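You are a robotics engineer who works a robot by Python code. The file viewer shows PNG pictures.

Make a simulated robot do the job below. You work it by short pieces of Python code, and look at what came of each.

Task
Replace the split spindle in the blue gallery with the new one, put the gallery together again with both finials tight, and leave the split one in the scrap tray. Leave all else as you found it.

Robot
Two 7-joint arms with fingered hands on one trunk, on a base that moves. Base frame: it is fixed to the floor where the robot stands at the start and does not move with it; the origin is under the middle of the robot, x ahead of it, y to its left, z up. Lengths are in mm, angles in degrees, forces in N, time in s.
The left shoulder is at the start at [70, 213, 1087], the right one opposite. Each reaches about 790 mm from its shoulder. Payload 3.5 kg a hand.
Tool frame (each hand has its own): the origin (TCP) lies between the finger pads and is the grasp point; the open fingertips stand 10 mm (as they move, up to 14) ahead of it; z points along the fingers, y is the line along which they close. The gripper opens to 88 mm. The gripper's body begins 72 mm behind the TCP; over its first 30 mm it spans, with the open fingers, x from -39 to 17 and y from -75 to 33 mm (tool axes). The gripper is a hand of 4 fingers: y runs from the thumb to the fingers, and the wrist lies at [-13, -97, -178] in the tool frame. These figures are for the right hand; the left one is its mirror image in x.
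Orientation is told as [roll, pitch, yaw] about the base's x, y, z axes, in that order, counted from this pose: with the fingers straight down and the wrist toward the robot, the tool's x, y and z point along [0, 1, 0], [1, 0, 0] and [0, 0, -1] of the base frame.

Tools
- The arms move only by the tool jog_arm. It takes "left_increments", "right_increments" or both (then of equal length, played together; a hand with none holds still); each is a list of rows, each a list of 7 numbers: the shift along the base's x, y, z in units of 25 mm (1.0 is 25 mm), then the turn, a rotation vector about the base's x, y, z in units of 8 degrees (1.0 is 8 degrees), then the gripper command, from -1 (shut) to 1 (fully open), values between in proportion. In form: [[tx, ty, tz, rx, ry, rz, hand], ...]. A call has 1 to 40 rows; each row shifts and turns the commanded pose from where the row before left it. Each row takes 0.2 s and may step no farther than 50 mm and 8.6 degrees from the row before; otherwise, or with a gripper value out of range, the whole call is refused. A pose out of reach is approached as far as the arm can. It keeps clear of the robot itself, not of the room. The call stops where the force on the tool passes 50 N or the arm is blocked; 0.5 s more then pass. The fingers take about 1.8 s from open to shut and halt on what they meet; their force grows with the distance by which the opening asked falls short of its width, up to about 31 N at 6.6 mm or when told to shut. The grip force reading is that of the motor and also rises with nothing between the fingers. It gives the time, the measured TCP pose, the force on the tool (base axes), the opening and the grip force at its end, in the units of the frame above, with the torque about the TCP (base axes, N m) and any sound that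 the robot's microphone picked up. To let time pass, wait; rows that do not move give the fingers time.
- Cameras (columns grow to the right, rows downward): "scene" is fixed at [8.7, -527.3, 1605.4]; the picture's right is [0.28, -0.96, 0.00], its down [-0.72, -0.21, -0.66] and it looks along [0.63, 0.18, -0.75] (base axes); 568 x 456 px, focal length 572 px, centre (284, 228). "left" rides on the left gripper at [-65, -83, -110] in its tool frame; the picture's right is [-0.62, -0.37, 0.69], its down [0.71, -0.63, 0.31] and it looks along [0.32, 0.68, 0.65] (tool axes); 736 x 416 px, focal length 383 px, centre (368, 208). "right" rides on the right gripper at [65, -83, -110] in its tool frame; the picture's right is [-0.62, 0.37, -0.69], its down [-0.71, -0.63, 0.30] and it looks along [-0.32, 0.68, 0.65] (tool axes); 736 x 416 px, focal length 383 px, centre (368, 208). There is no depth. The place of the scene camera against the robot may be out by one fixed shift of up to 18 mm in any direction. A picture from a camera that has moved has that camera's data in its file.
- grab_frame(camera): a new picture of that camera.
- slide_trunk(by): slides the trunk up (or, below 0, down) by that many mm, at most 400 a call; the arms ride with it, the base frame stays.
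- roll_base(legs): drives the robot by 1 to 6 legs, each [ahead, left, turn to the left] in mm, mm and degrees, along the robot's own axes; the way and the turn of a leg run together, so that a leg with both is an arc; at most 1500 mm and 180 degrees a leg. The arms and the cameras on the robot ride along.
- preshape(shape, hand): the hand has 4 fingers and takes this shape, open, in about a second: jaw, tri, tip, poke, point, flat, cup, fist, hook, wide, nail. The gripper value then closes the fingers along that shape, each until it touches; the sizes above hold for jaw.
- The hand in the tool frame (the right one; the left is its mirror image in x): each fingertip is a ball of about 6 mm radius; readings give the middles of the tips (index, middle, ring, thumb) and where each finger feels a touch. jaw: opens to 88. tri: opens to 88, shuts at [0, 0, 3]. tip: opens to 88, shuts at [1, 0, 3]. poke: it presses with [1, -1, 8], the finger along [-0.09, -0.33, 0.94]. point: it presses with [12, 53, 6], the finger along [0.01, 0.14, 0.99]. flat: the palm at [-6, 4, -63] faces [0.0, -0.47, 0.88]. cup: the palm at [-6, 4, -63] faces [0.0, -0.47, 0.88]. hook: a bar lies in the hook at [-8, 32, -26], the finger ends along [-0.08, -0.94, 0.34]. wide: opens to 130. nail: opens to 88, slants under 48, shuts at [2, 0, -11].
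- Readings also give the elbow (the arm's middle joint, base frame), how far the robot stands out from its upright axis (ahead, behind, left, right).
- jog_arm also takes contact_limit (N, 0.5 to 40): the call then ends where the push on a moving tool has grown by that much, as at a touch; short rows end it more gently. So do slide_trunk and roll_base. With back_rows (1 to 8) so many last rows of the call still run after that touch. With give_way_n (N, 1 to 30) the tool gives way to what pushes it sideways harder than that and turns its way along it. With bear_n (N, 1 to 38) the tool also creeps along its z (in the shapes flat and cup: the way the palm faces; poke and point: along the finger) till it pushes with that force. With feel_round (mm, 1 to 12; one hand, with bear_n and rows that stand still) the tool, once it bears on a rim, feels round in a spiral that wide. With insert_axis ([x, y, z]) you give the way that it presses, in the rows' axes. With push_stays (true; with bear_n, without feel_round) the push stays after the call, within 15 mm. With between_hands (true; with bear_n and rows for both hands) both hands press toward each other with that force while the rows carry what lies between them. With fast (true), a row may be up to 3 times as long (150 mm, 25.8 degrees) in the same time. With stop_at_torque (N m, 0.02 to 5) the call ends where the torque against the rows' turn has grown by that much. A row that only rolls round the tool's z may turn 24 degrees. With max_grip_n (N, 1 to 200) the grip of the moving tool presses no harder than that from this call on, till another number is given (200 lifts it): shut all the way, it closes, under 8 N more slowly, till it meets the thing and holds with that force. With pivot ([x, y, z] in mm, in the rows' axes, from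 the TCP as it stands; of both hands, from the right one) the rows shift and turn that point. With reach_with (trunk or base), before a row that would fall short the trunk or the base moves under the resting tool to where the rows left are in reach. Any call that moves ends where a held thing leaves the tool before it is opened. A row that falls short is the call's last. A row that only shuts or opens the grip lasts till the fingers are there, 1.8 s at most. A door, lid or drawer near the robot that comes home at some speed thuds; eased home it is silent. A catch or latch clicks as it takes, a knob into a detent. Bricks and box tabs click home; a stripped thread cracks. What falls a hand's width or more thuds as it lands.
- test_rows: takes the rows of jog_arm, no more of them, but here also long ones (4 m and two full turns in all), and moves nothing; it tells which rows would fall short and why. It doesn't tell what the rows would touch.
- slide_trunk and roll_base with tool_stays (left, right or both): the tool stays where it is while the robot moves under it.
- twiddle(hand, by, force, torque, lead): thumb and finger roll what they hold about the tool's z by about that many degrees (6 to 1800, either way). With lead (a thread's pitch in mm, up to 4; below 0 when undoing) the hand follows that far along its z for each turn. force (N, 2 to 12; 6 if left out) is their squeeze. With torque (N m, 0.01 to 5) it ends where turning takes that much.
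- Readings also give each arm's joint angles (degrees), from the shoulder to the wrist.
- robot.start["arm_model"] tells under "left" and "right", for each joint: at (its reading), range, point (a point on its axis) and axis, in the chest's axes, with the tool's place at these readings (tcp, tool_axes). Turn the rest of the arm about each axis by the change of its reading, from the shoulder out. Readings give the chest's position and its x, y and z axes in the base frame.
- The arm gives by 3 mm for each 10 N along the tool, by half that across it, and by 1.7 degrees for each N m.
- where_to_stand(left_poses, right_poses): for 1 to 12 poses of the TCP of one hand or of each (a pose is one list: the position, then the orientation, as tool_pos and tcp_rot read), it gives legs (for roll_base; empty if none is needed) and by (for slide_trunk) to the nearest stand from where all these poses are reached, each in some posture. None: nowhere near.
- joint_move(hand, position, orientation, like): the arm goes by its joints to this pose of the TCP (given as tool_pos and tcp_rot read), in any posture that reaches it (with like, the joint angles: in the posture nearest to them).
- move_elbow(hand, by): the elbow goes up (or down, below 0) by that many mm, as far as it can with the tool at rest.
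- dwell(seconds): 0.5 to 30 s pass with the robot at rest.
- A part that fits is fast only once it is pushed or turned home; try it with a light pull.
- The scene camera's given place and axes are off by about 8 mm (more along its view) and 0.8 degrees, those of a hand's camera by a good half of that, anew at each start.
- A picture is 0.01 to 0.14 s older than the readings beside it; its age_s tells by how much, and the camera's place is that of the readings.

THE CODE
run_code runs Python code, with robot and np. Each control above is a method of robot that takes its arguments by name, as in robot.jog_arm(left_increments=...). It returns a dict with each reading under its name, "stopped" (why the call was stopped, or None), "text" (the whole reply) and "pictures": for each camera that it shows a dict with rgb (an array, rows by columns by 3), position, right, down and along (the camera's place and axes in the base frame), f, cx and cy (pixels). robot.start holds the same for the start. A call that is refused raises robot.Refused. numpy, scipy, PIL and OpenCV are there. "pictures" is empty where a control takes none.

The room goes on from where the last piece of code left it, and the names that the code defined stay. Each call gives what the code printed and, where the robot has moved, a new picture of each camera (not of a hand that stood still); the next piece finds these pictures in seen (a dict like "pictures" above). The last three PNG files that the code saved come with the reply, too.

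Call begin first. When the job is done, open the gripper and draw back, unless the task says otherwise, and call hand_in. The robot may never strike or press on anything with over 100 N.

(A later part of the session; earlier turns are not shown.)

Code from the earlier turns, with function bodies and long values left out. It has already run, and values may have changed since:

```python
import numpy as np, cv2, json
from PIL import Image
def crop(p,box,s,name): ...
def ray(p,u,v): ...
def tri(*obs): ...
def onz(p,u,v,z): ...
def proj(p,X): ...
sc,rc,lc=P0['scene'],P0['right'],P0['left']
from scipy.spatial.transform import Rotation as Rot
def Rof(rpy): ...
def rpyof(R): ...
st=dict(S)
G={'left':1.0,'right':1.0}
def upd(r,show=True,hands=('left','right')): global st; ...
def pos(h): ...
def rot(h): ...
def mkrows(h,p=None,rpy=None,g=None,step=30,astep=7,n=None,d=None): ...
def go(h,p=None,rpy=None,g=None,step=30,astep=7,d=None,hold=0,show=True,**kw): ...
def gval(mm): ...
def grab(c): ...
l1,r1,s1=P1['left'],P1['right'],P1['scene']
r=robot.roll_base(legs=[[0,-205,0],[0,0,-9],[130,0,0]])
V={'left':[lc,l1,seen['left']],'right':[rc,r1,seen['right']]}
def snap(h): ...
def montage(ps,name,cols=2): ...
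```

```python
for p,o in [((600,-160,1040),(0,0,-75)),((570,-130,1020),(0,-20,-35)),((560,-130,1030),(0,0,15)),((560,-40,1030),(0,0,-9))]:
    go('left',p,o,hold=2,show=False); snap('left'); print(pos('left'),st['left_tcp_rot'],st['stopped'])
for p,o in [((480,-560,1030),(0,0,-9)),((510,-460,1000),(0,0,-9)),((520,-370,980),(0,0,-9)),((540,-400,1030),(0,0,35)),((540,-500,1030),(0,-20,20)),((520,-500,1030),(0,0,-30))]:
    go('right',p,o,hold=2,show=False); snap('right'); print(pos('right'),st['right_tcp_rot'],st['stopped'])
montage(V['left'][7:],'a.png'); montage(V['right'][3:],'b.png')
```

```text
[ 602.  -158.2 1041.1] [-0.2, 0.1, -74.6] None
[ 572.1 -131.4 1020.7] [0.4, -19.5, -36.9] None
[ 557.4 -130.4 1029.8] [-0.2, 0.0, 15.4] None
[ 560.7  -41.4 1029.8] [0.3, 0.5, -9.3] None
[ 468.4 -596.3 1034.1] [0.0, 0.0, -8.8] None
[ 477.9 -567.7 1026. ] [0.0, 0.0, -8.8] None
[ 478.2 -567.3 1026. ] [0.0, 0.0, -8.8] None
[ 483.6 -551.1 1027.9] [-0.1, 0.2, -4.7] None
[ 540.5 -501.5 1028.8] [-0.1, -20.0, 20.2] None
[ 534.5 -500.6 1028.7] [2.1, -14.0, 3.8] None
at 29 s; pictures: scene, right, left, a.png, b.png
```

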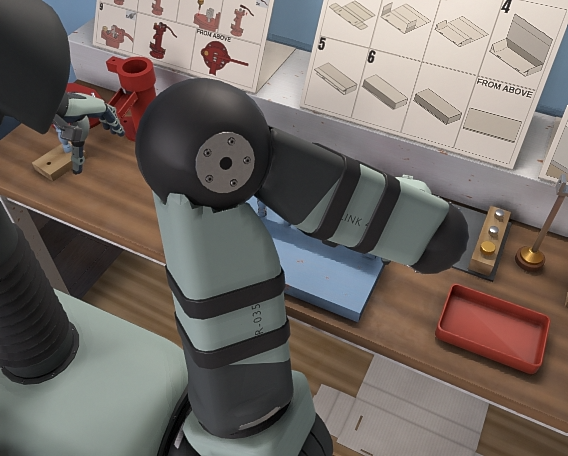

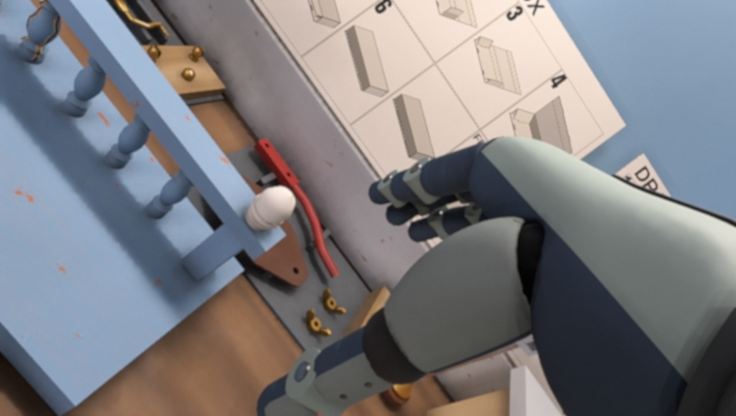

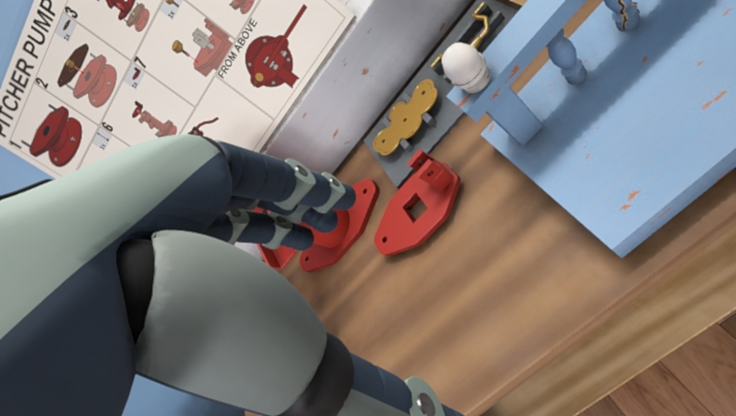

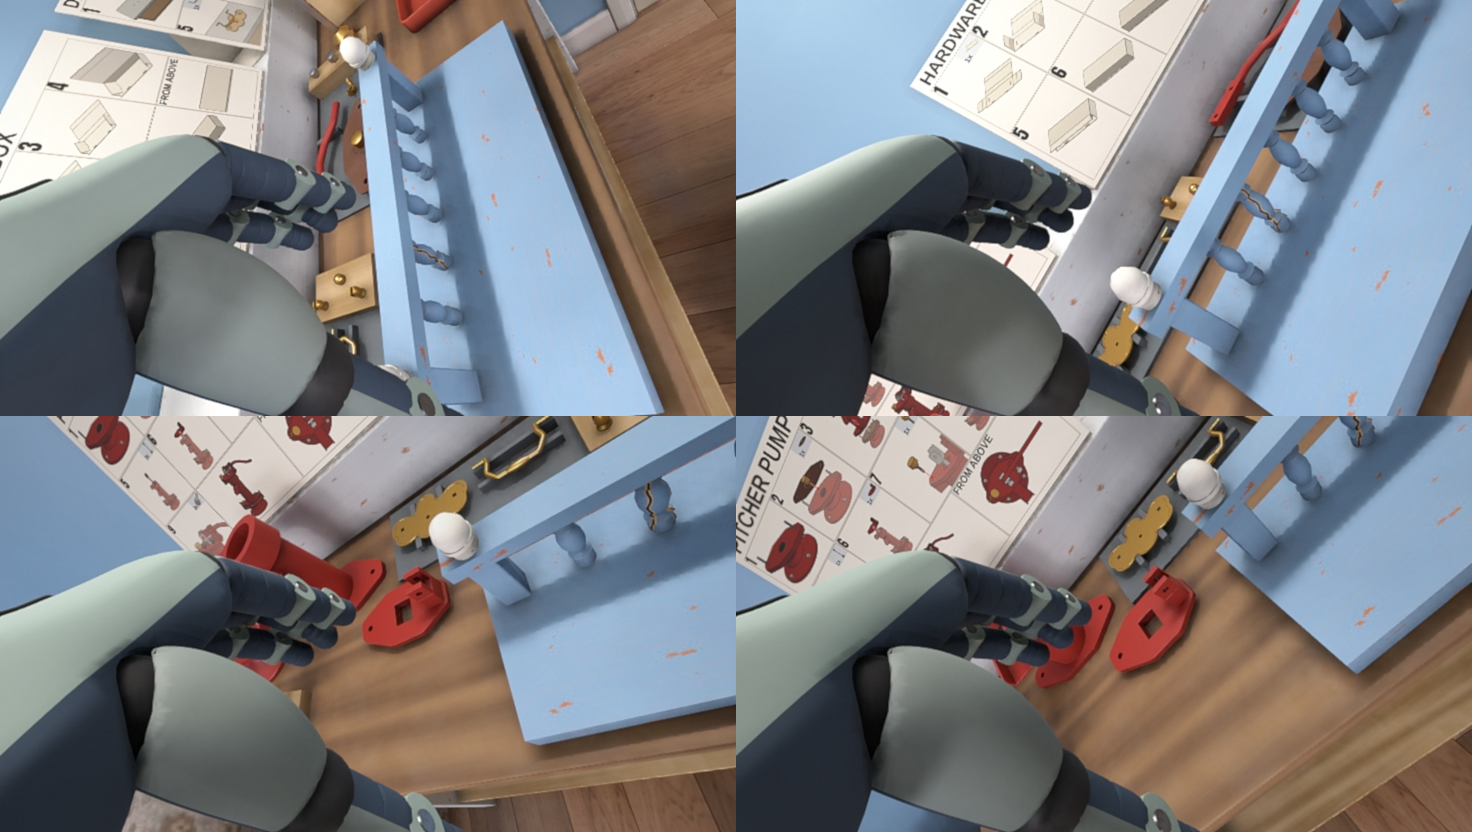

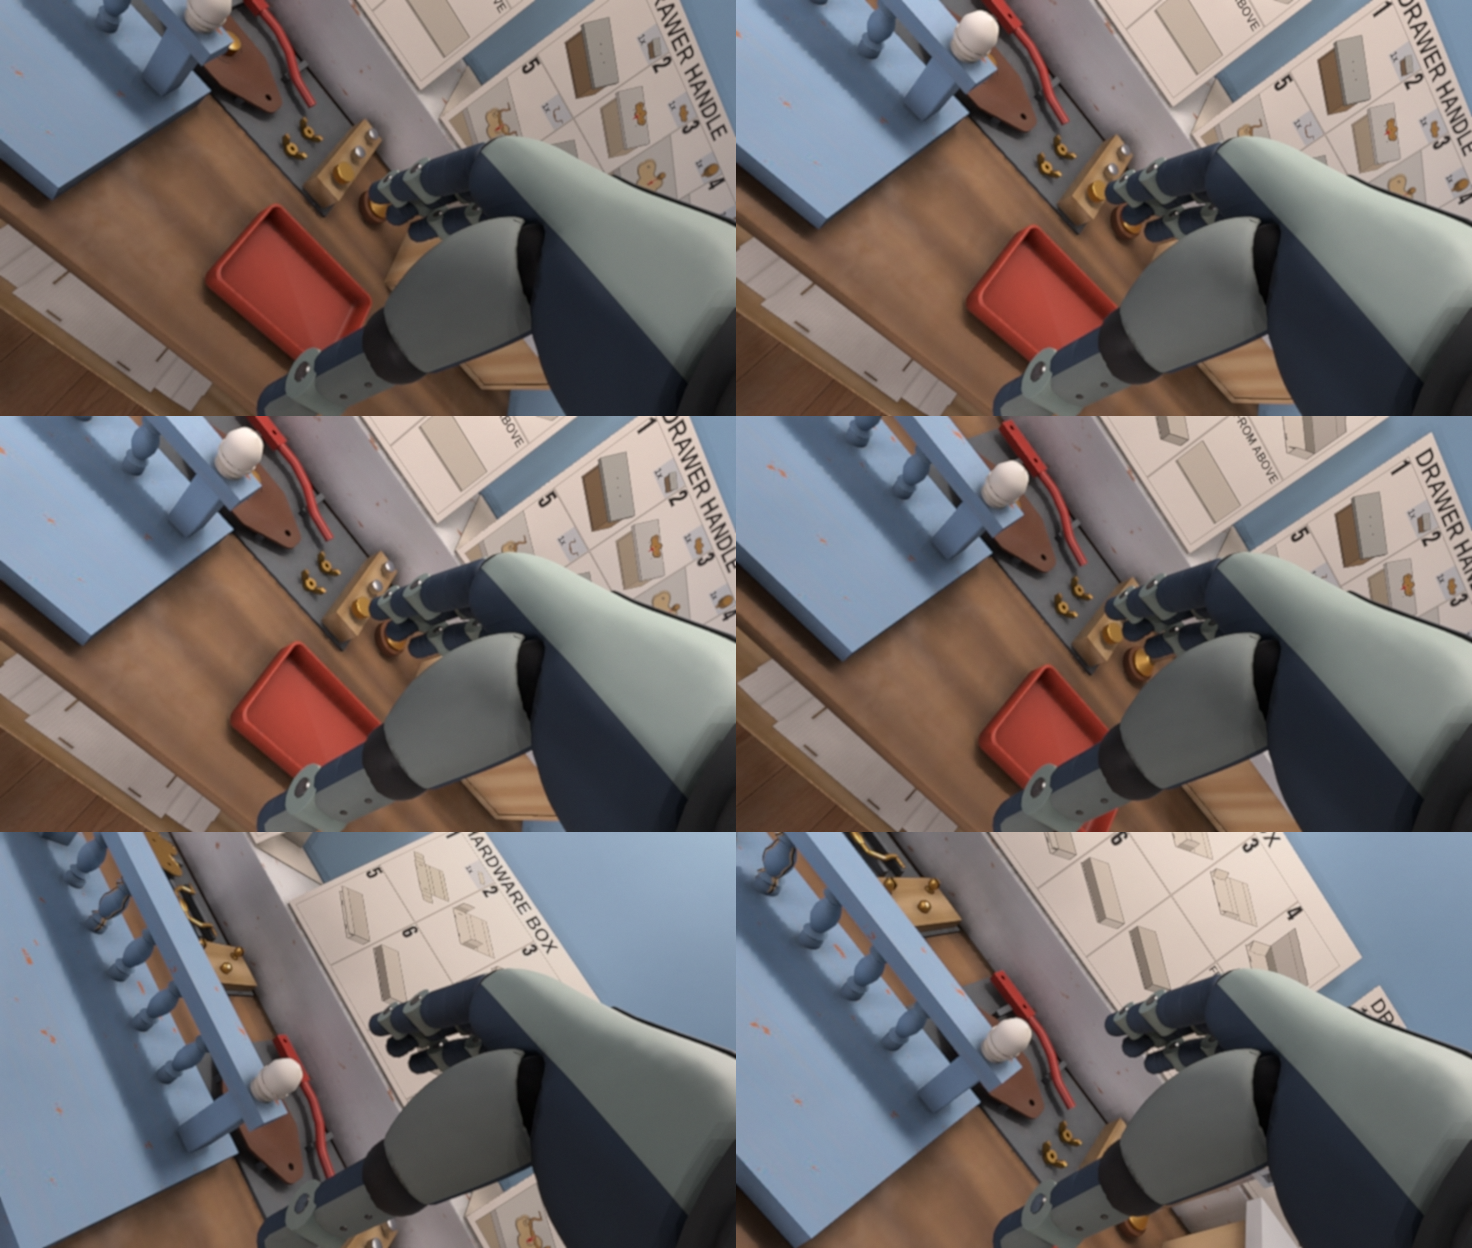

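```python
print({k:v for k,v in st.items() if k not in('text','arm_model','pictures')})
r=robot.test_rows(right_increments=mkrows('right',(520,-400,1000),(0,0,-9))); print(r['text'])
r=robot.test_rows(right_increments=mkrows('right',(640,-470,960),(0,0,-9))); print(r['text'])
```

```text
{'stopped': None, 'clock': 28.7, 'left_tool_pos': [560.8, -41.7, 1030.8], 'left_tcp_rot': [0.2, 0.4, -9.2], 'left_ft_force': [-0.3, 0.4, 0.1], 'left_moment': [-0.01, 0.01, -0.03], 'left_opening': 87.4, 'left_grasp_force': 0.1, 'left_shape': 'jaw', 'left_fingertips': [[-4.9, 49.3, 1.9], [8.6, 50.3, 3.1], [22.8, 50.5, 0.6], [0.4, -49.8, 0.9]], 'left_joint angles': [164.7, 55.9, 50.5, 136.5, 70.8, -9.1, -15.5], 'left_elbow': [331.5, 197.7, 1260.3], 'right_tool_pos': [534.5, -500.6, 1028.7], 'right_tcp_rot': [2.1, -14.0, 3.8], 'right_ft_force': [-0.3, -0.2, -0.1], 'right_moment': [0.01, 0.05, 0.01], 'right_opening': 87.6, 'right_grasp_force': 0.0, 'right_shape': 'jaw', 'right_fingertips': [[4.3, 49.5, 2.3], [-9.4, 49.7, 3.0], [-23.0, 49.1, 0.2], [-0.6, -50.0, 1.0]], 'right_joint angles': [166.3, -19.5, -39.0, 137.5, -54.9, 6.8, -20.8], 'right_elbow': [265.2, -374.0, 1355.0], 'trunk travel left (down, up)': [-650.0, 190.0], 'robot x, y, heading': [133.6, -220.9, -9.1], 'stands out': [506.0, 265.0, 517.0, 330.0], 'chest position': [129.1, -221.6, 1087.3], 'chest axes': [[0.9882, -0.1529, -0.002], [0.1529, 0.9882, -0.0004], [0.002, 0.0, 1.0]], "left joints allow a turn about the tool's z of": [200.0, -150.0], "right joints allow a turn about the tool's z of": [0.0, -180.0], 'left_mean force': [-0.03, 0.09, 0.09], 'right_mean force': [0.25, 0.08, 0.43], 'right hand out of reach, approached as far as the arm can': "row 3 (row 3: the arm would meet the robot's body; short by 1.0 mm and 3.0 degrees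)"}
right hand would fall short: row 1, 2, 3, 4 (row 1: the arm would meet the robot's body; short by 26.0 mm and 5.0 degrees; another posture of the arm reaches the last pose; with reach_with the robot looks for a place from which the rows are in reach)
right fingertips at the last pose, as now bent (base frame): [[568.0, -403.0, 998.0], [567.0, -417.0, 998.0], [565.0, -431.0, 1001.0], [470.0, -393.0, 999.0]]
every row is in reach
right fingertips at the last pose, as now bent (base frame): [[688.0, -474.0, 959.0], [687.0, -488.0, 958.0], [685.0, -502.0, 961.0], [590.0, -463.0, 960.0]]
at 29 s; pictures: scene
```

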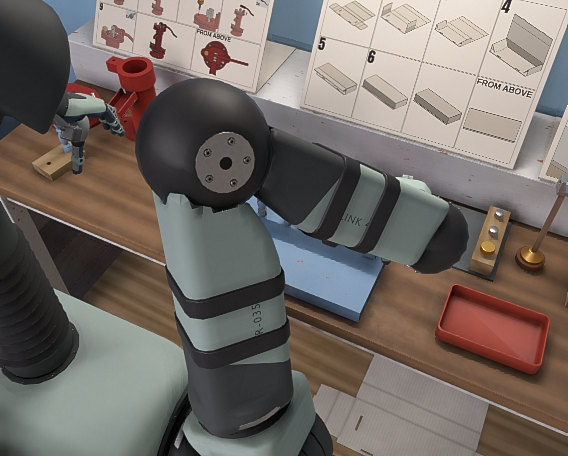

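```python
r=robot.slide_trunk(by=120); upd(r)
r=robot.move_elbow(hand='right',by=-120); upd(r); print(st['right_joint angles'],st['right_elbow'])
def go(h,p=None,rpy=None,g=None,step=30,astep=7,d=None,hold=0,show=True,**kw):
    rows=mkrows(h,p,rpy,g,step,astep,d=d)
    if g is not None: G[h]=g
    rows+= [[0,0,0,0,0,0,float(G[h])]]*hold
    r=None
    for i in range(0,len(rows),40):
        r=robot.jog_arm(**{h+'_increments':rows[i:i+40]},**kw)
        short=[(k,v) for k,v in r.items() if 'reach' in k]
        if short and not show: print('SHORT',short)
        if r['stopped'] and not show: print('STOPPED',r['stopped'])
        if r['stopped'] or short: break
    return upd(r,show,(h,))
for p,o in [((520,-460,1000),(0,0,-9)),((530,-370,990),(0,0,-9)),((540,-400,1030),(0,0,35)),((560,-480,1030),(0,0,65)),((520,-480,1030),(0,0,-30))]:
    go('right',p,o,hold=2,show=False); snap('right'); print(pos('right'),st['right_tcp_rot'],st['right_joint angles'])
montage(V['right'][9:],'b.png')
```

```text
t 30.7 stopped: None
  left p [561.1, -39.9, 1148.9] r [0.2, 0.4, -9.2] F [0.2, 0.8, 0.8] M [-0.03, 0.0, 0.02] op 87.4 gf 0.1
  right p [533.9, -501.1, 1148.8] r [2.2, -13.9, 4.0] F [-0.2, -0.1, 0.5] M [-0.04, 0.04, 0.0] op 87.6 gf 0.1
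t 31.2 stopped: None
  left p [560.7, -40.9, 1150.1] r [0.2, 0.4, -9.2] F [1.0, -0.4, 1.1] M [0.01, 0.04, 0.01] op 87.4 gf 0.0
  right p [534.5, -500.3, 1148.2] r [2.2, -14.0, 4.0] F [-0.2, 0.2, -1.2] M [-0.01, 0.03, -0.01] op 87.6 gf 0.1
    right hand out of reach, approached as far as the arm can : row 1
[166.3, -19.5, -39.2, 137.5, -55.1, 6.8, -21.0] [265.0, -375.2, 1476.4]
[ 518.8 -459.7 1002.4] [-0.4, -0.2, -8.9] [154.4, -12.8, -1.0, 140.1, -6.9, 23.2, 8.0]
[ 530.8 -371.3  989.5] [0.0, 0.2, -8.8] [152.3, -16.1, 23.7, 134.8, 15.7, 19.0, 29.8]
[ 539.9 -401.  1029.1] [0.1, -0.1, 34.9] [152.3, 16.7, 11.2, 130.0, -5.9, 2.9, -44.8]
[ 560.4 -478.9 1029.3] [0.2, 0.0, 64.9] [145.5, 26.1, 1.3, 109.3, -17.6, -31.3, -78.8]
[ 519.  -480.1 1031.2] [0.1, 0.0, -30.1] [159.4, -4.8, 13.3, 138.6, 21.0, 10.8, 33.6]
at 42 s; pictures: scene, right, left, b.png
```

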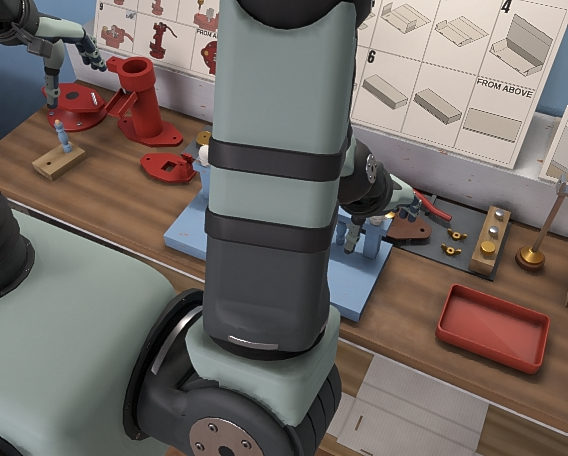

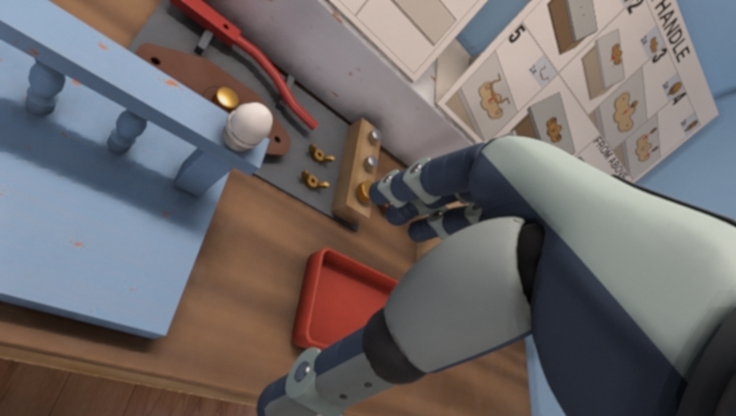

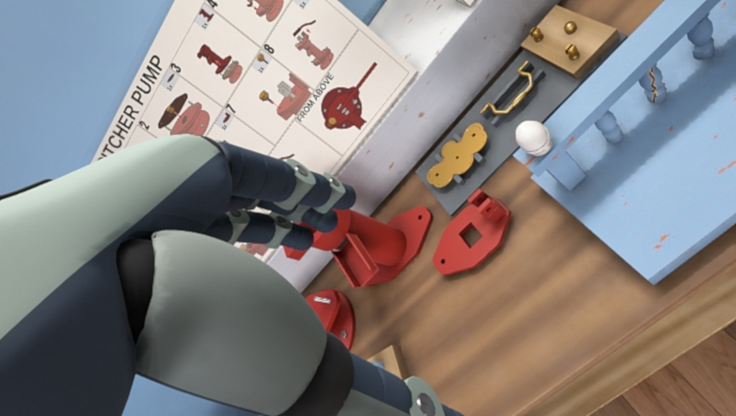

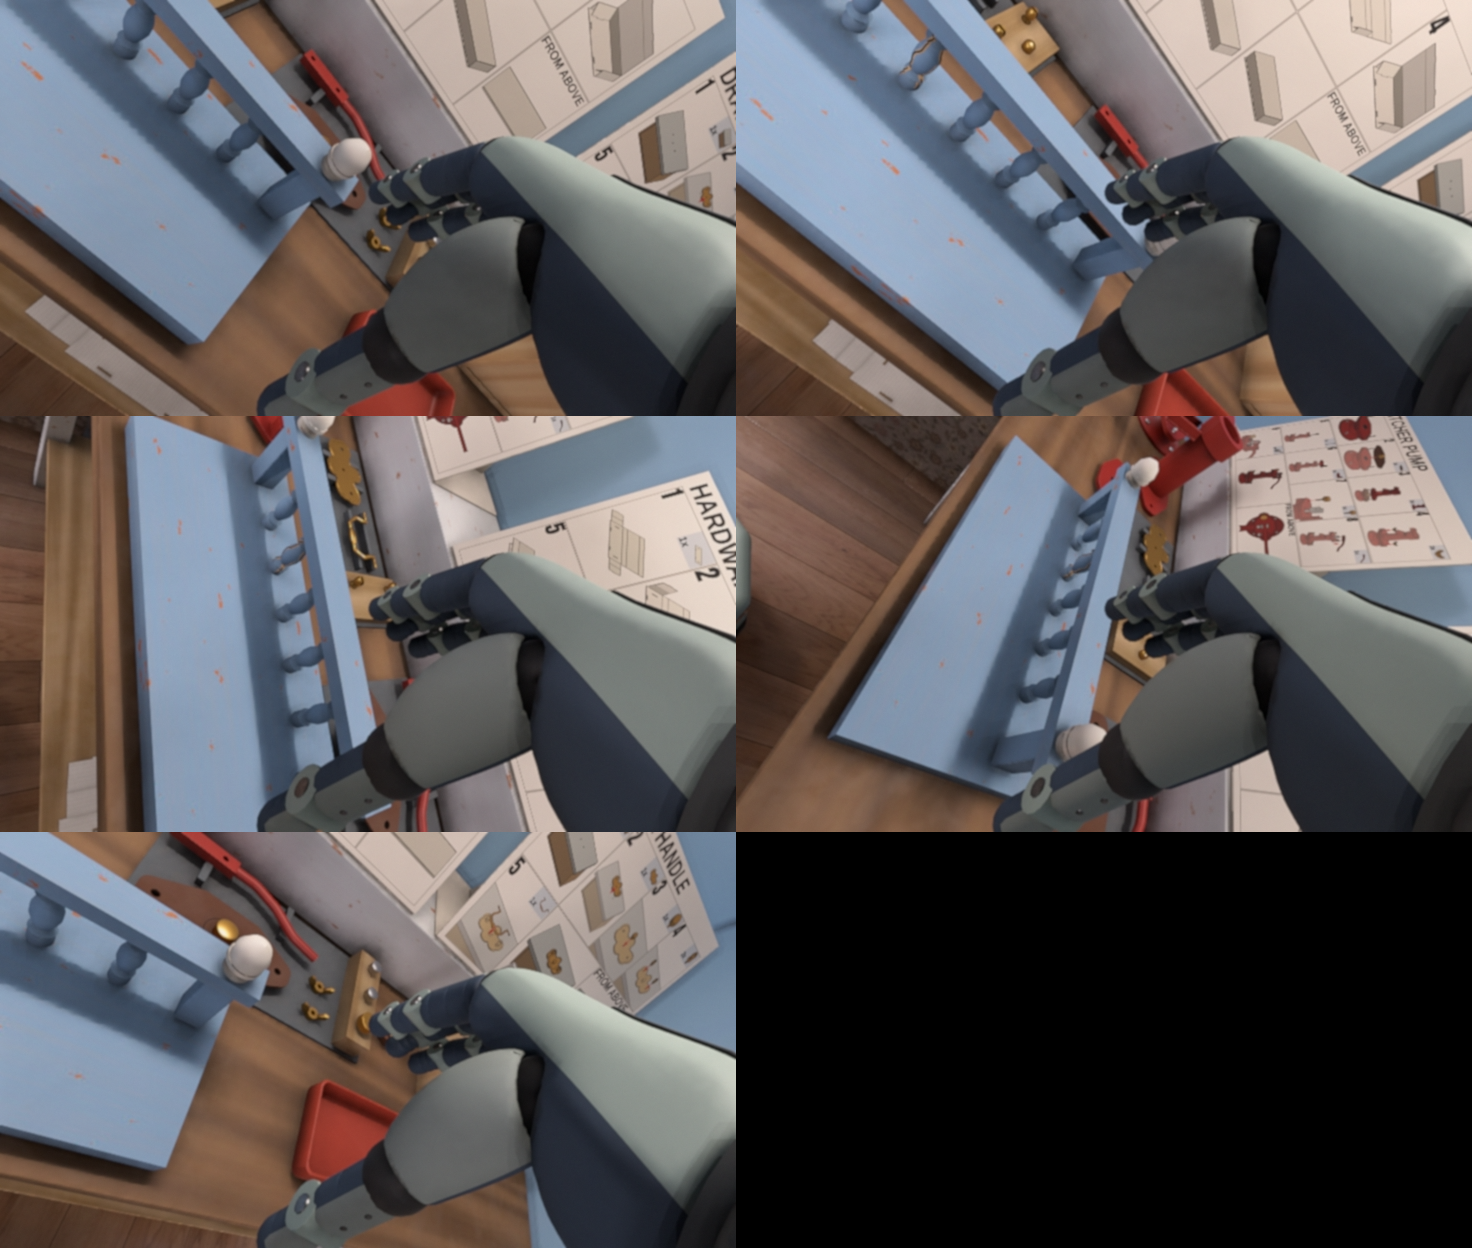

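```python
import time
from scipy.optimize import least_squares
from scipy.sparse import lil_matrix
views=[('left',p) for p in V['left']]+[('right',p) for p in V['right']]
mL=np.full((416,736),255,np.uint8)
cv2.fillPoly(mL,[np.array([(0,180),(170,125),(225,128),(365,175),(360,225),(320,260),(305,270),(360,335),(475,410),(475,416),(0,416)])],0)
mR=mL[:,::-1].copy()
sift=cv2.SIFT_create(nfeatures=2500,contrastThreshold=0.015)
feats=[]
for h,p in views:
    g=cv2.cvtColor(p['rgb'],cv2.COLOR_RGB2GRAY)
    k,d=sift.detectAndCompute(g,mL if h=='left' else mR)
    d=np.sqrt(d/d.sum(1,keepdims=True))
    feats.append((np.array([q.pt for q in k])+0.5-0.25,d.astype(np.float32)))
def camR(p):
    M=np.array([p['right'],p['down'],p['along']],float).T
    U,_,Vt=np.linalg.svd(M);return U@Vt
def rays(p,uv):
    d=np.c_[(uv[:,0]-p['cx'])/p['f'],(uv[:,1]-p['cy'])/p['f'],np.ones(len(uv))]@camR(p).T
    return d/np.linalg.norm(d,axis=1,keepdims=True)
bf=cv2.BFMatcher()
pairs=[]
for i in range(len(views)):
  for j in range(i+1,len(views)):
    pi,pj=views[i][1],views[j][1]
    b=np.array(pj['position'])-pi['position']
    if np.linalg.norm(b)<25: continue
    m=bf.knnMatch(feats[i][1],feats[j][1],k=2)
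    m=[(a.queryIdx,a.trainIdx) for a,c in m if a.distance<0.72*c.distance]
    if not m: continue
    m=np.array(m)
    a=rays(pi,feats[i][0][m[:,0]]);c=rays(pj,feats[j][0][m[:,1]])
    n=np.cross(a,c);nn=np.linalg.norm(n,axis=1)
    t1=np.einsum('ij,ij->i',np.cross(b,c),n)/nn**2;t2=np.einsum('ij,ij->i',np.cross(b,a),n)/nn**2
    dist=np.abs(n@b)/nn
    ok=(t1>100)&(t2>100)&(t1<900)&(t2<900)&(dist<(3+0.012*t1))&(nn>0.07)
    if ok.sum()>=5: pairs.append((i,j,m[ok]))
print(len(pairs),sum(len(x[2]) for x in pairs))
print(V['left'][3]['right'],V['left'][3]['position'])
```

```text
150 5415
[-0.46  -0.553 -0.695] [ 466.  -184.  1118.3]
at 42 s; pictures: none, as the robot has not moved
```

```python
NV=len(views)
Rn=np.array([camR(p) for h,p in views]);Cn=np.array([p['position'] for h,p in views],float)
hid=np.array([0 if h=='left' else 1 for h,p in views])
I=[];J=[];U=[];W=[]
rng=np.random.default_rng(0)
for i,j,m in pairs:
    if len(m)>40: m=m[rng.choice(len(m),40,replace=False)]
    I+= [i]*len(m);J+=[j]*len(m);U.append(feats[i][0][m[:,0]]);W.append(feats[j][0][m[:,1]])
I=np.array(I);J=np.array(J);U=np.vstack(U);W=np.vstack(W)
def unpack(x):
    he=x[:16].reshape(2,8);pv=x[16:].reshape(NV,6)
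    R=Rot.from_rotvec(pv[:,3:],degrees=True).as_matrix()@Rn@Rot.from_rotvec(he[hid,3:6],degrees=True).as_matrix()
    C=Cn+np.einsum('nij,nj->ni',Rn,he[hid,:3])+pv[:,:3]
    return he,pv,R,C
def dirs(uv,idx,he,R):
    h=he[hid[idx]];q=(uv-[368,208])/(383.4*(1+h[:,6:7]/100));r2=(q**2).sum(1,keepdims=True);q=q*(1+h[:,7:8]/100*r2)
    return np.einsum('nij,nj->ni',R[idx],np.c_[q,np.ones(len(q))])
def res(x,pf=1):
    he,pv,R,C=unpack(x)
    a=dirs(U,I,he,R);c=dirs(W,J,he,R);b=C[J]-C[I]
    e=np.einsum('ij,ij->i',np.cross(a,c),b)
    ga=np.einsum('nji,nj->ni',R[I],np.cross(c,b))[:,:2];gc=np.einsum('nji,nj->ni',R[J],np.cross(b,a))[:,:2]
    s=e/np.sqrt((ga**2).sum(1)+(gc**2).sum(1))*383.4/0.5
    s=np.sign(s)*np.sqrt(np.log1p(s**2))
    return np.r_[s,(he/[4,4,4,.5,.5,.5,pf,pf]).ravel(),(pv/[.7,.7,.7,.12,.12,.12]).ravel()]
for pf in (1,0.001):
    sol=least_squares(res,np.zeros(16+6*NV),args=(pf,),max_nfev=40)
    he,pv,Rv,Cv=unpack(sol.x);print(he,sol.cost,np.median(np.abs(sol.fun[:len(I)])),pv.std(0))
    cov=np.linalg.inv(sol.jac.T@sol.jac);print(np.sqrt(np.diag(cov))[:16])
```

```text
[[ 1.118 -0.252 13.692  0.182  0.424 -0.063  0.449 -0.066]
 [ 1.769  1.278 -0.387 -0.142 -0.128  0.365  0.426 -0.123]] 1139.047286028336 0.3518613093927175 [0.489 0.334 0.445 0.053 0.039 0.055]
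[1.039 0.634 1.037 0.086 0.093 0.073 0.157 0.118 1.038 0.649 0.993 0.086
 0.085 0.071 0.159 0.098]
[[ 0.796 -0.498 14.457  0.145  0.389 -0.065  0.     0.   ]
 [ 2.128  0.989  0.354 -0.194 -0.087  0.352  0.     0.   ]] 1143.3124038819615 0.35117042501506923 [0.47  0.331 0.456 0.045 0.044 0.053]
[1.032 0.63  0.959 0.084 0.09  0.072 0.001 0.001 1.03  0.643 0.938 0.084
 0.083 0.071 0.001 0.001]
at 42 s; pictures: none, as the robot has not moved
```

```python
HE={'left':he[0].copy(),'right':he[1].copy()}
def cal(p,h):
    q=dict(p)
    if q.get('cal') or h not in HE: return q
    R=camR(p);q['position']=np.array(p['position'])+R@HE[h][:3];R=R@Rot.from_rotvec(HE[h][3:6],degrees=True).as_matrix()
    q['right'],q['down'],q['along']=R.T;q['cal']=True;return q
CV=[]
for k,(h,p) in enumerate(views):
    q=dict(p);q['position']=Cv[k];q['right'],q['down'],q['along']=Rv[k].T;q['cal']=True;CV.append(q)
def snap(h):
    p=cal(grab(h),h); p['tp']=pos(h); p['tr']=rot(h); return p
def view(p,box,s,pts=(),lines=(),grid=0):
    x0,y0,x1,y1=box
    im=np.array(Image.fromarray(p['rgb']).crop(box).resize((int((x1-x0)*s),int((y1-y0)*s)),Image.BICUBIC))
    f=lambda X: tuple(int(round(v*16)) for v in ((proj(p,X)-[x0,y0])*s-0.5))
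    for X in pts: cv2.circle(im,f(X),40,(255,0,0),-1,cv2.LINE_AA,4)
    for L in lines:
        for A,B in zip(L[:-1],L[1:]): cv2.line(im,f(A),f(B),(255,255,0),1,cv2.LINE_AA,4)
    if grid:
        for u in range((x0//grid+1)*grid,x1,grid):
            cv2.line(im,(int((u-x0)*s),0),(int((u-x0)*s),8),(0,255,0),1);cv2.putText(im,str(u),(int((u-x0)*s)-12,20),0,0.4,(0,255,0),1)
        for v in range((y0//grid+1)*grid,y1,grid):
            cv2.line(im,(0,int((v-y0)*s)),(8,int((v-y0)*s)),(0,255,0),1);cv2.putText(im,str(v),(10,int((v-y0)*s)+4),0,0.4,(0,255,0),1)
    return im
def save(im,name): Image.fromarray(im).save(name)
ims=[]
for h,k,box in (('left',3,(250,150,500,416)),('right',NV-1,(236,150,486,416))):
    p=CV[k];tips=[p['tp']+p['tr']@np.array(t) for t in st[h+'_fingertips']]
    ims.append(view(p,box,3,pts=tips))
save(np.hstack(ims),'a.png')
for k,(h,p) in enumerate(views): print(k,h,p['position'])
```

```text
0 left [ 478.3  -42.9 1089.4]
1 left [ 403.1   56.3 1164.4]
2 left [ 533.7 -225.9 1164.1]
3 left [ 466.  -184.  1118.3]
4 left [ 449.4 -282.2 1070.2]
5 left [ 447.2 -379.3 1110. ]
6 left [ 456.3 -239.1 1142. ]
7 left [ 516.7  -95.5 1150.1]
8 left [ 440.9 -116.5 1096.2]
9 left [ 496.2 -215.9 1139.3]
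10 left [ 469.   -92.8 1139.4]
11 right [ 285.3 -360.1 1093.9]
12 right [ 283.4 -457.6 1171. ]
13 right [ 337.8 -717.8 1168.5]
14 right [ 397.2 -517.4 1144.4]
15 right [ 407.6 -489.3 1137.3]
16 right [ 407.8 -488.9 1137.4]
17 right [ 407.  -477.2 1137.3]
18 right [ 409.3 -480.1 1103.1]
19 right [ 423.1 -447.1 1117.9]
20 right [ 448.1 -381.  1110.4]
21 right [ 460.9 -292.8 1098.4]
22 right [ 436.1 -394.3 1139.2]
23 right [ 467.  -525.6 1139.6]
24 right [ 480.9 -382.9 1142. ]
at 42 s; pictures: a.png
```

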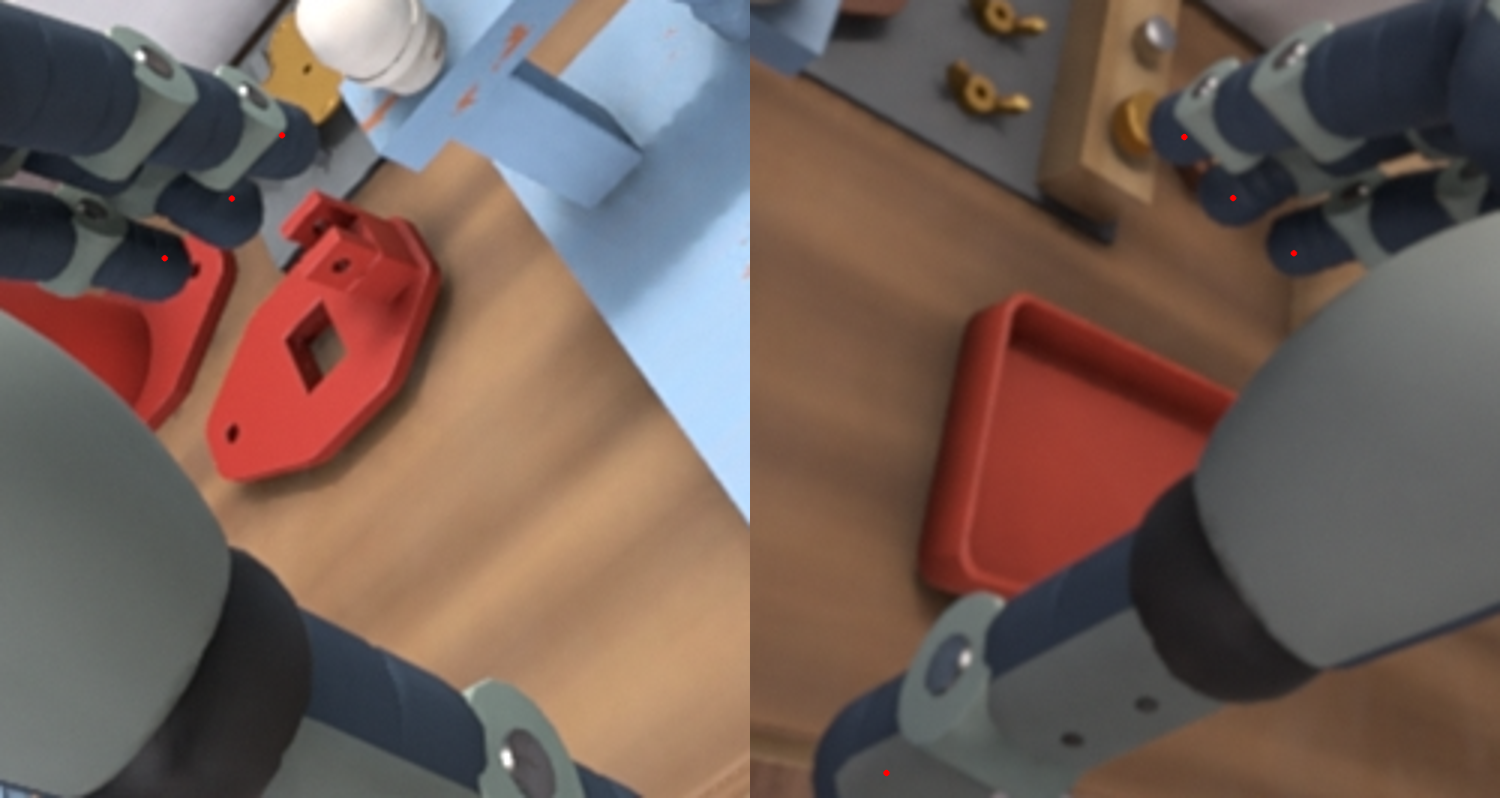

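```python
def tile(ims,cols):
    H=max(i.shape[0] for i in ims);Wd=max(i.shape[1] for i in ims)
    ims=[np.pad(i,((0,H-i.shape[0]),(0,Wd-i.shape[1]),(0,0))) for i in ims]
    while len(ims)%cols: ims.append(np.zeros_like(ims[0]))
    return np.vstack([np.hstack(ims[i:i+cols]) for i in range(0,len(ims),cols)])
def around(p,X,r=50,s=5,**k):
    u,v=proj(p,X);u=int(u);v=int(v)
    return view(p,(u-r,v-r,u+r,v+r),s,**k)
print(tri((CV[3],513,340),(CV[9],525,325),(CV[10],619,252),(CV[0],706,158)))
print(tri((CV[6],618,58),(CV[20],202,338),(CV[24],165,334),(CV[11],341,226)))
LF,e=tri((CV[2],426,271),(CV[3],369,156),(CV[9],451,116),(CV[10],462,63),(CV[8],393,284));print(LF,e)
RF,e=tri((CV[6],409,55),(CV[20],350,157),(CV[24],253,122),(CV[11],460,105),(CV[19],275,204));print(RF,e)
save(tile([around(CV[k],LF-[0,0,25],60,4,grid=10) for k in (2,3,8,9,10,23)],3),'a.png')
save(tile([around(CV[k],RF-[0,0,25],60,4,grid=10) for k in (6,15,18,19,20,24)],3),'b.png')
```

```text
(array([ 576.568, -105.995,  828.863]), [1.4, 1.6, 3.5, 0.9])
(array([ 516.483, -478.579,  828.422]), [1.1, 1.7, 0.5, 0.7])
[ 696.812 -153.833  936.102] [0.6, 0.2, 0.9, 0.9, 1.1]
[ 641.853 -471.389  937.929] [0.4, 1.5, 1.3, 1.0, 0.5]
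at 42 s; pictures: a.png, b.png
```

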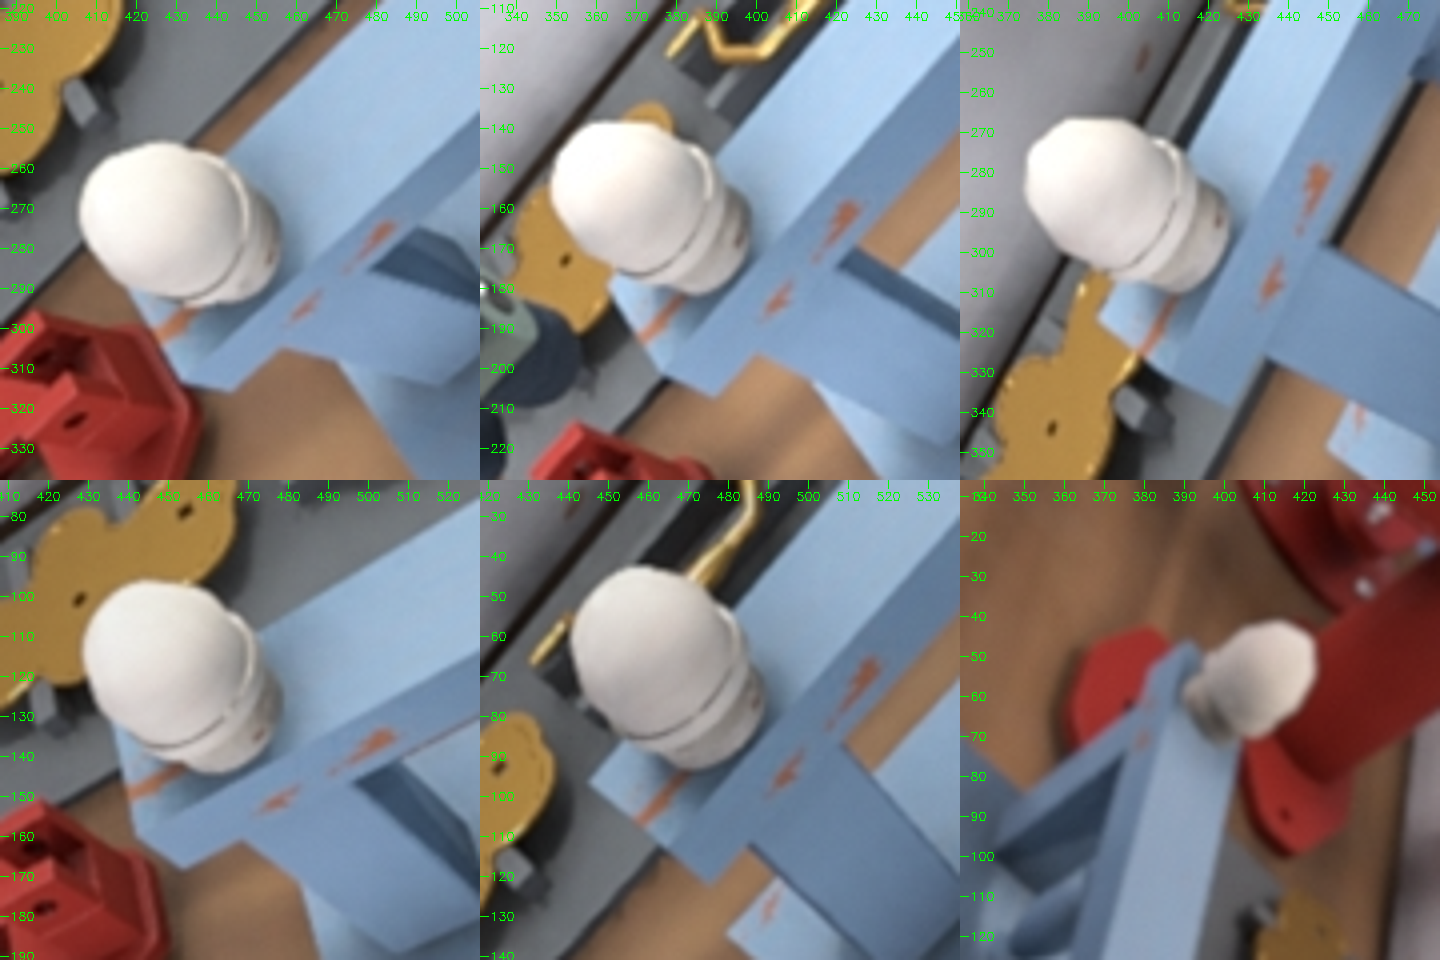

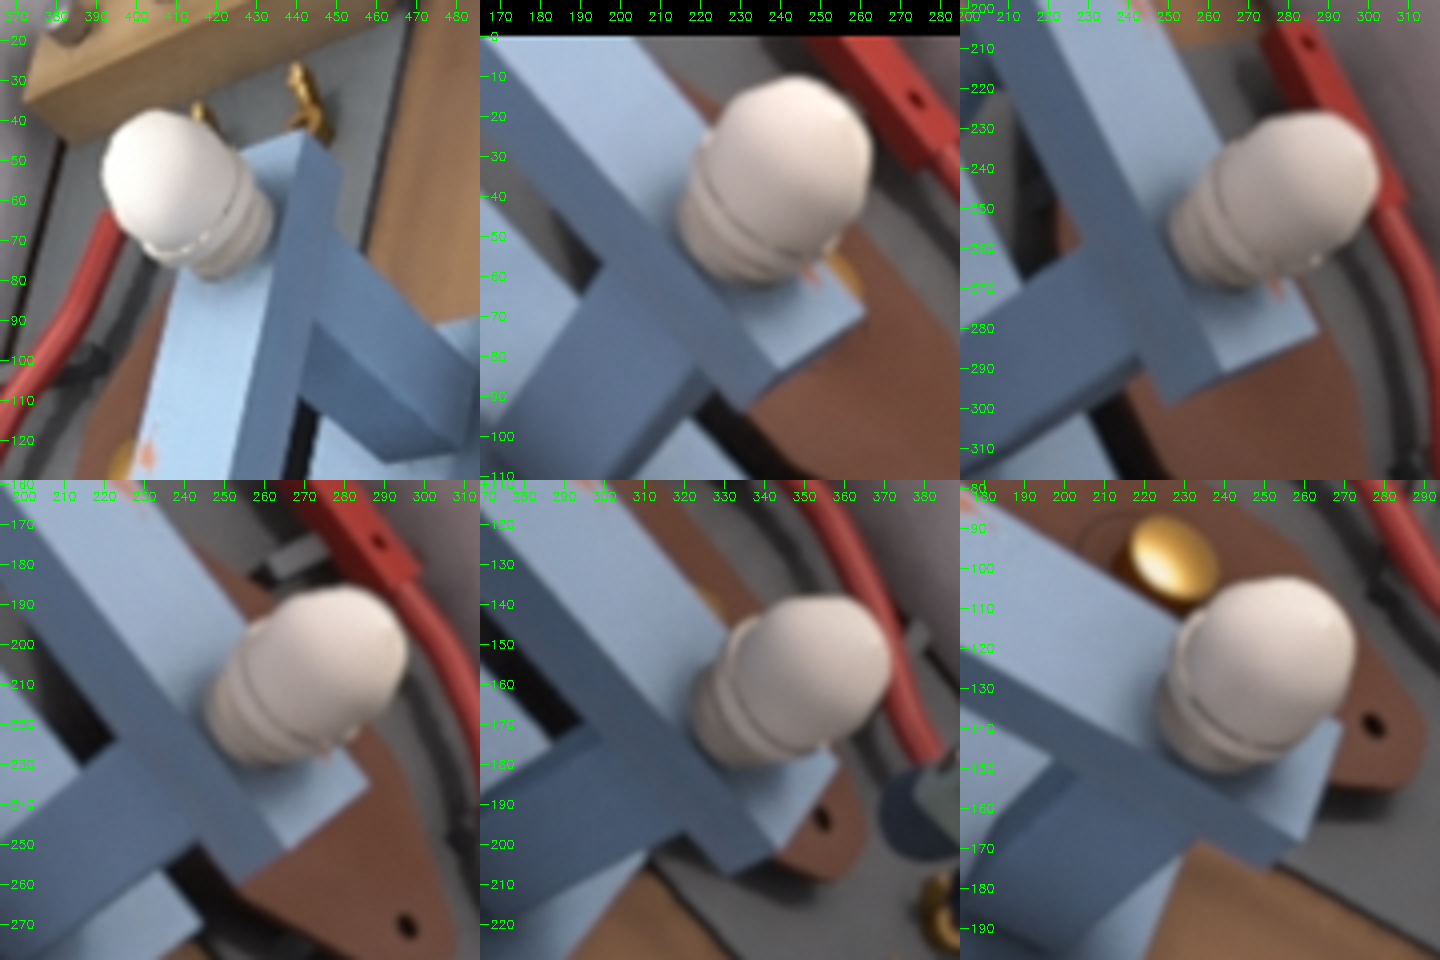

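```python
def tuv(p,X,r,s,x,y):
    u,v=proj(p,X);return (p,int(u)-r+x/s,int(v)-r+y/s)
A=LF-[0,0,25];B=RF-[0,0,25]
def T(X,d): return tri(*[tuv(CV[k],X,60,4,*xy) for k,xy in d.items()])
c={}
c['LTF']=T(A,{2:(178,380),3:(180,373),8:(212,376),9:(137,353),10:(188,368)})
c['LBF']=T(A,{2:(233,391),3:(235,397),8:(270,405),9:(186,387),10:(229,404)})
c['LTB']=T(A,{3:(128,285),8:(137,316),10:(110,301)})
c['RTF']=T(B,{6:(303,130),15:(300,369),18:(266,371),19:(289,368),20:(299,367),24:(341,361)})
c['RBF']=T(B,{6:(343,172),15:(262,413),18:(208,405),19:(238,408),20:(252,397),24:(304,388)})
c['RTB']=T(B,{15:(385,312),18:(357,329),19:(369,303),20:(358,284),24:(382,242)})
for k,v in c.items(): print(k,v)
d=c['LTF'][0]-c['RTF'][0];print(np.linalg.norm(d),np.degrees(np.arctan2(-d[0],d[1])))
```

```text
LTF (array([ 686.966, -128.109,  914.051]), [0.7, 0.4, 0.6, 0.5, 0.6])
LBF (array([ 686.17 , -128.543,  899.099]), [0.3, 0.3, 0.3, 0.4, 0.2])
LTB (array([ 712.577, -132.982,  915.833]), [0.1, 0.3, 0.3])
RTF (array([ 626.564, -493.091,  913.827]), [0.2, 0.1, 0.5, 0.1, 0.5, 0.4])
RBF (array([ 626.681, -493.535,  898.097]), [0.3, 0.2, 0.6, 0.7, 0.6, 0.6])
RTB (array([ 654.34 , -497.655,  913.825]), [0.1, 0.3, 0.0, 0.5, 0.3])
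369.9467743688054 -9.39691489894768
at 42 s; pictures: none, as the robot has not moved
```

```python
YAW=-9.4
ex=np.array([np.cos(np.radians(YAW)),np.sin(np.radians(YAW)),0]);ey=np.array([-ex[1],ex[0],0]);ez=np.array([0,0,1.])
O=np.array([670.3,-313.1,0])
def g2w(a,b,z): return O+a*ex+b*ey+z*ez
def w2g(X): X=np.array(X,float)-O;return np.array([X@ex,X@ey,X[2]])
def circ(C,r,n=32): return [np.array(C)+r*np.array([np.cos(t),np.sin(t),0]) for t in np.linspace(0,2*np.pi,n+1)]
print(w2g(LF),w2g(RF),w2g([576.568, -105.995,828.863]),w2g([516.483,-478.579,828.4]))
def model():
    L=[]
    for b in (162,-162):
        L+=[circ(g2w(0,b,914),11),circ(g2w(0,b,926),14),circ(g2w(0,b,938),12.5),[g2w(0,b,914),g2w(0,b,952)]]
    for b in (108,54,0,-54,-108):
        L+=[circ(g2w(0,b,828.5),8),[g2w(0,b,828.5),g2w(0,b,898)]]
    L+=[[g2w(-14,185,914),g2w(14,185,914),g2w(14,-185,914),g2w(-14,-185,914),g2w(-14,185,914)]]
    return L
save(view(CV[8],(340,0,736,400),3,lines=model()),'a.png')
save(view(CV[18],(0,0,360,380),3,lines=model()),'b.png')
```

```text
[  0.144 161.459 936.102] [  -2.212 -160.81   937.929] [-126.299  189.015  828.863] [-124.725 -188.379  828.4  ]
at 42 s; pictures: a.png, b.png
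```

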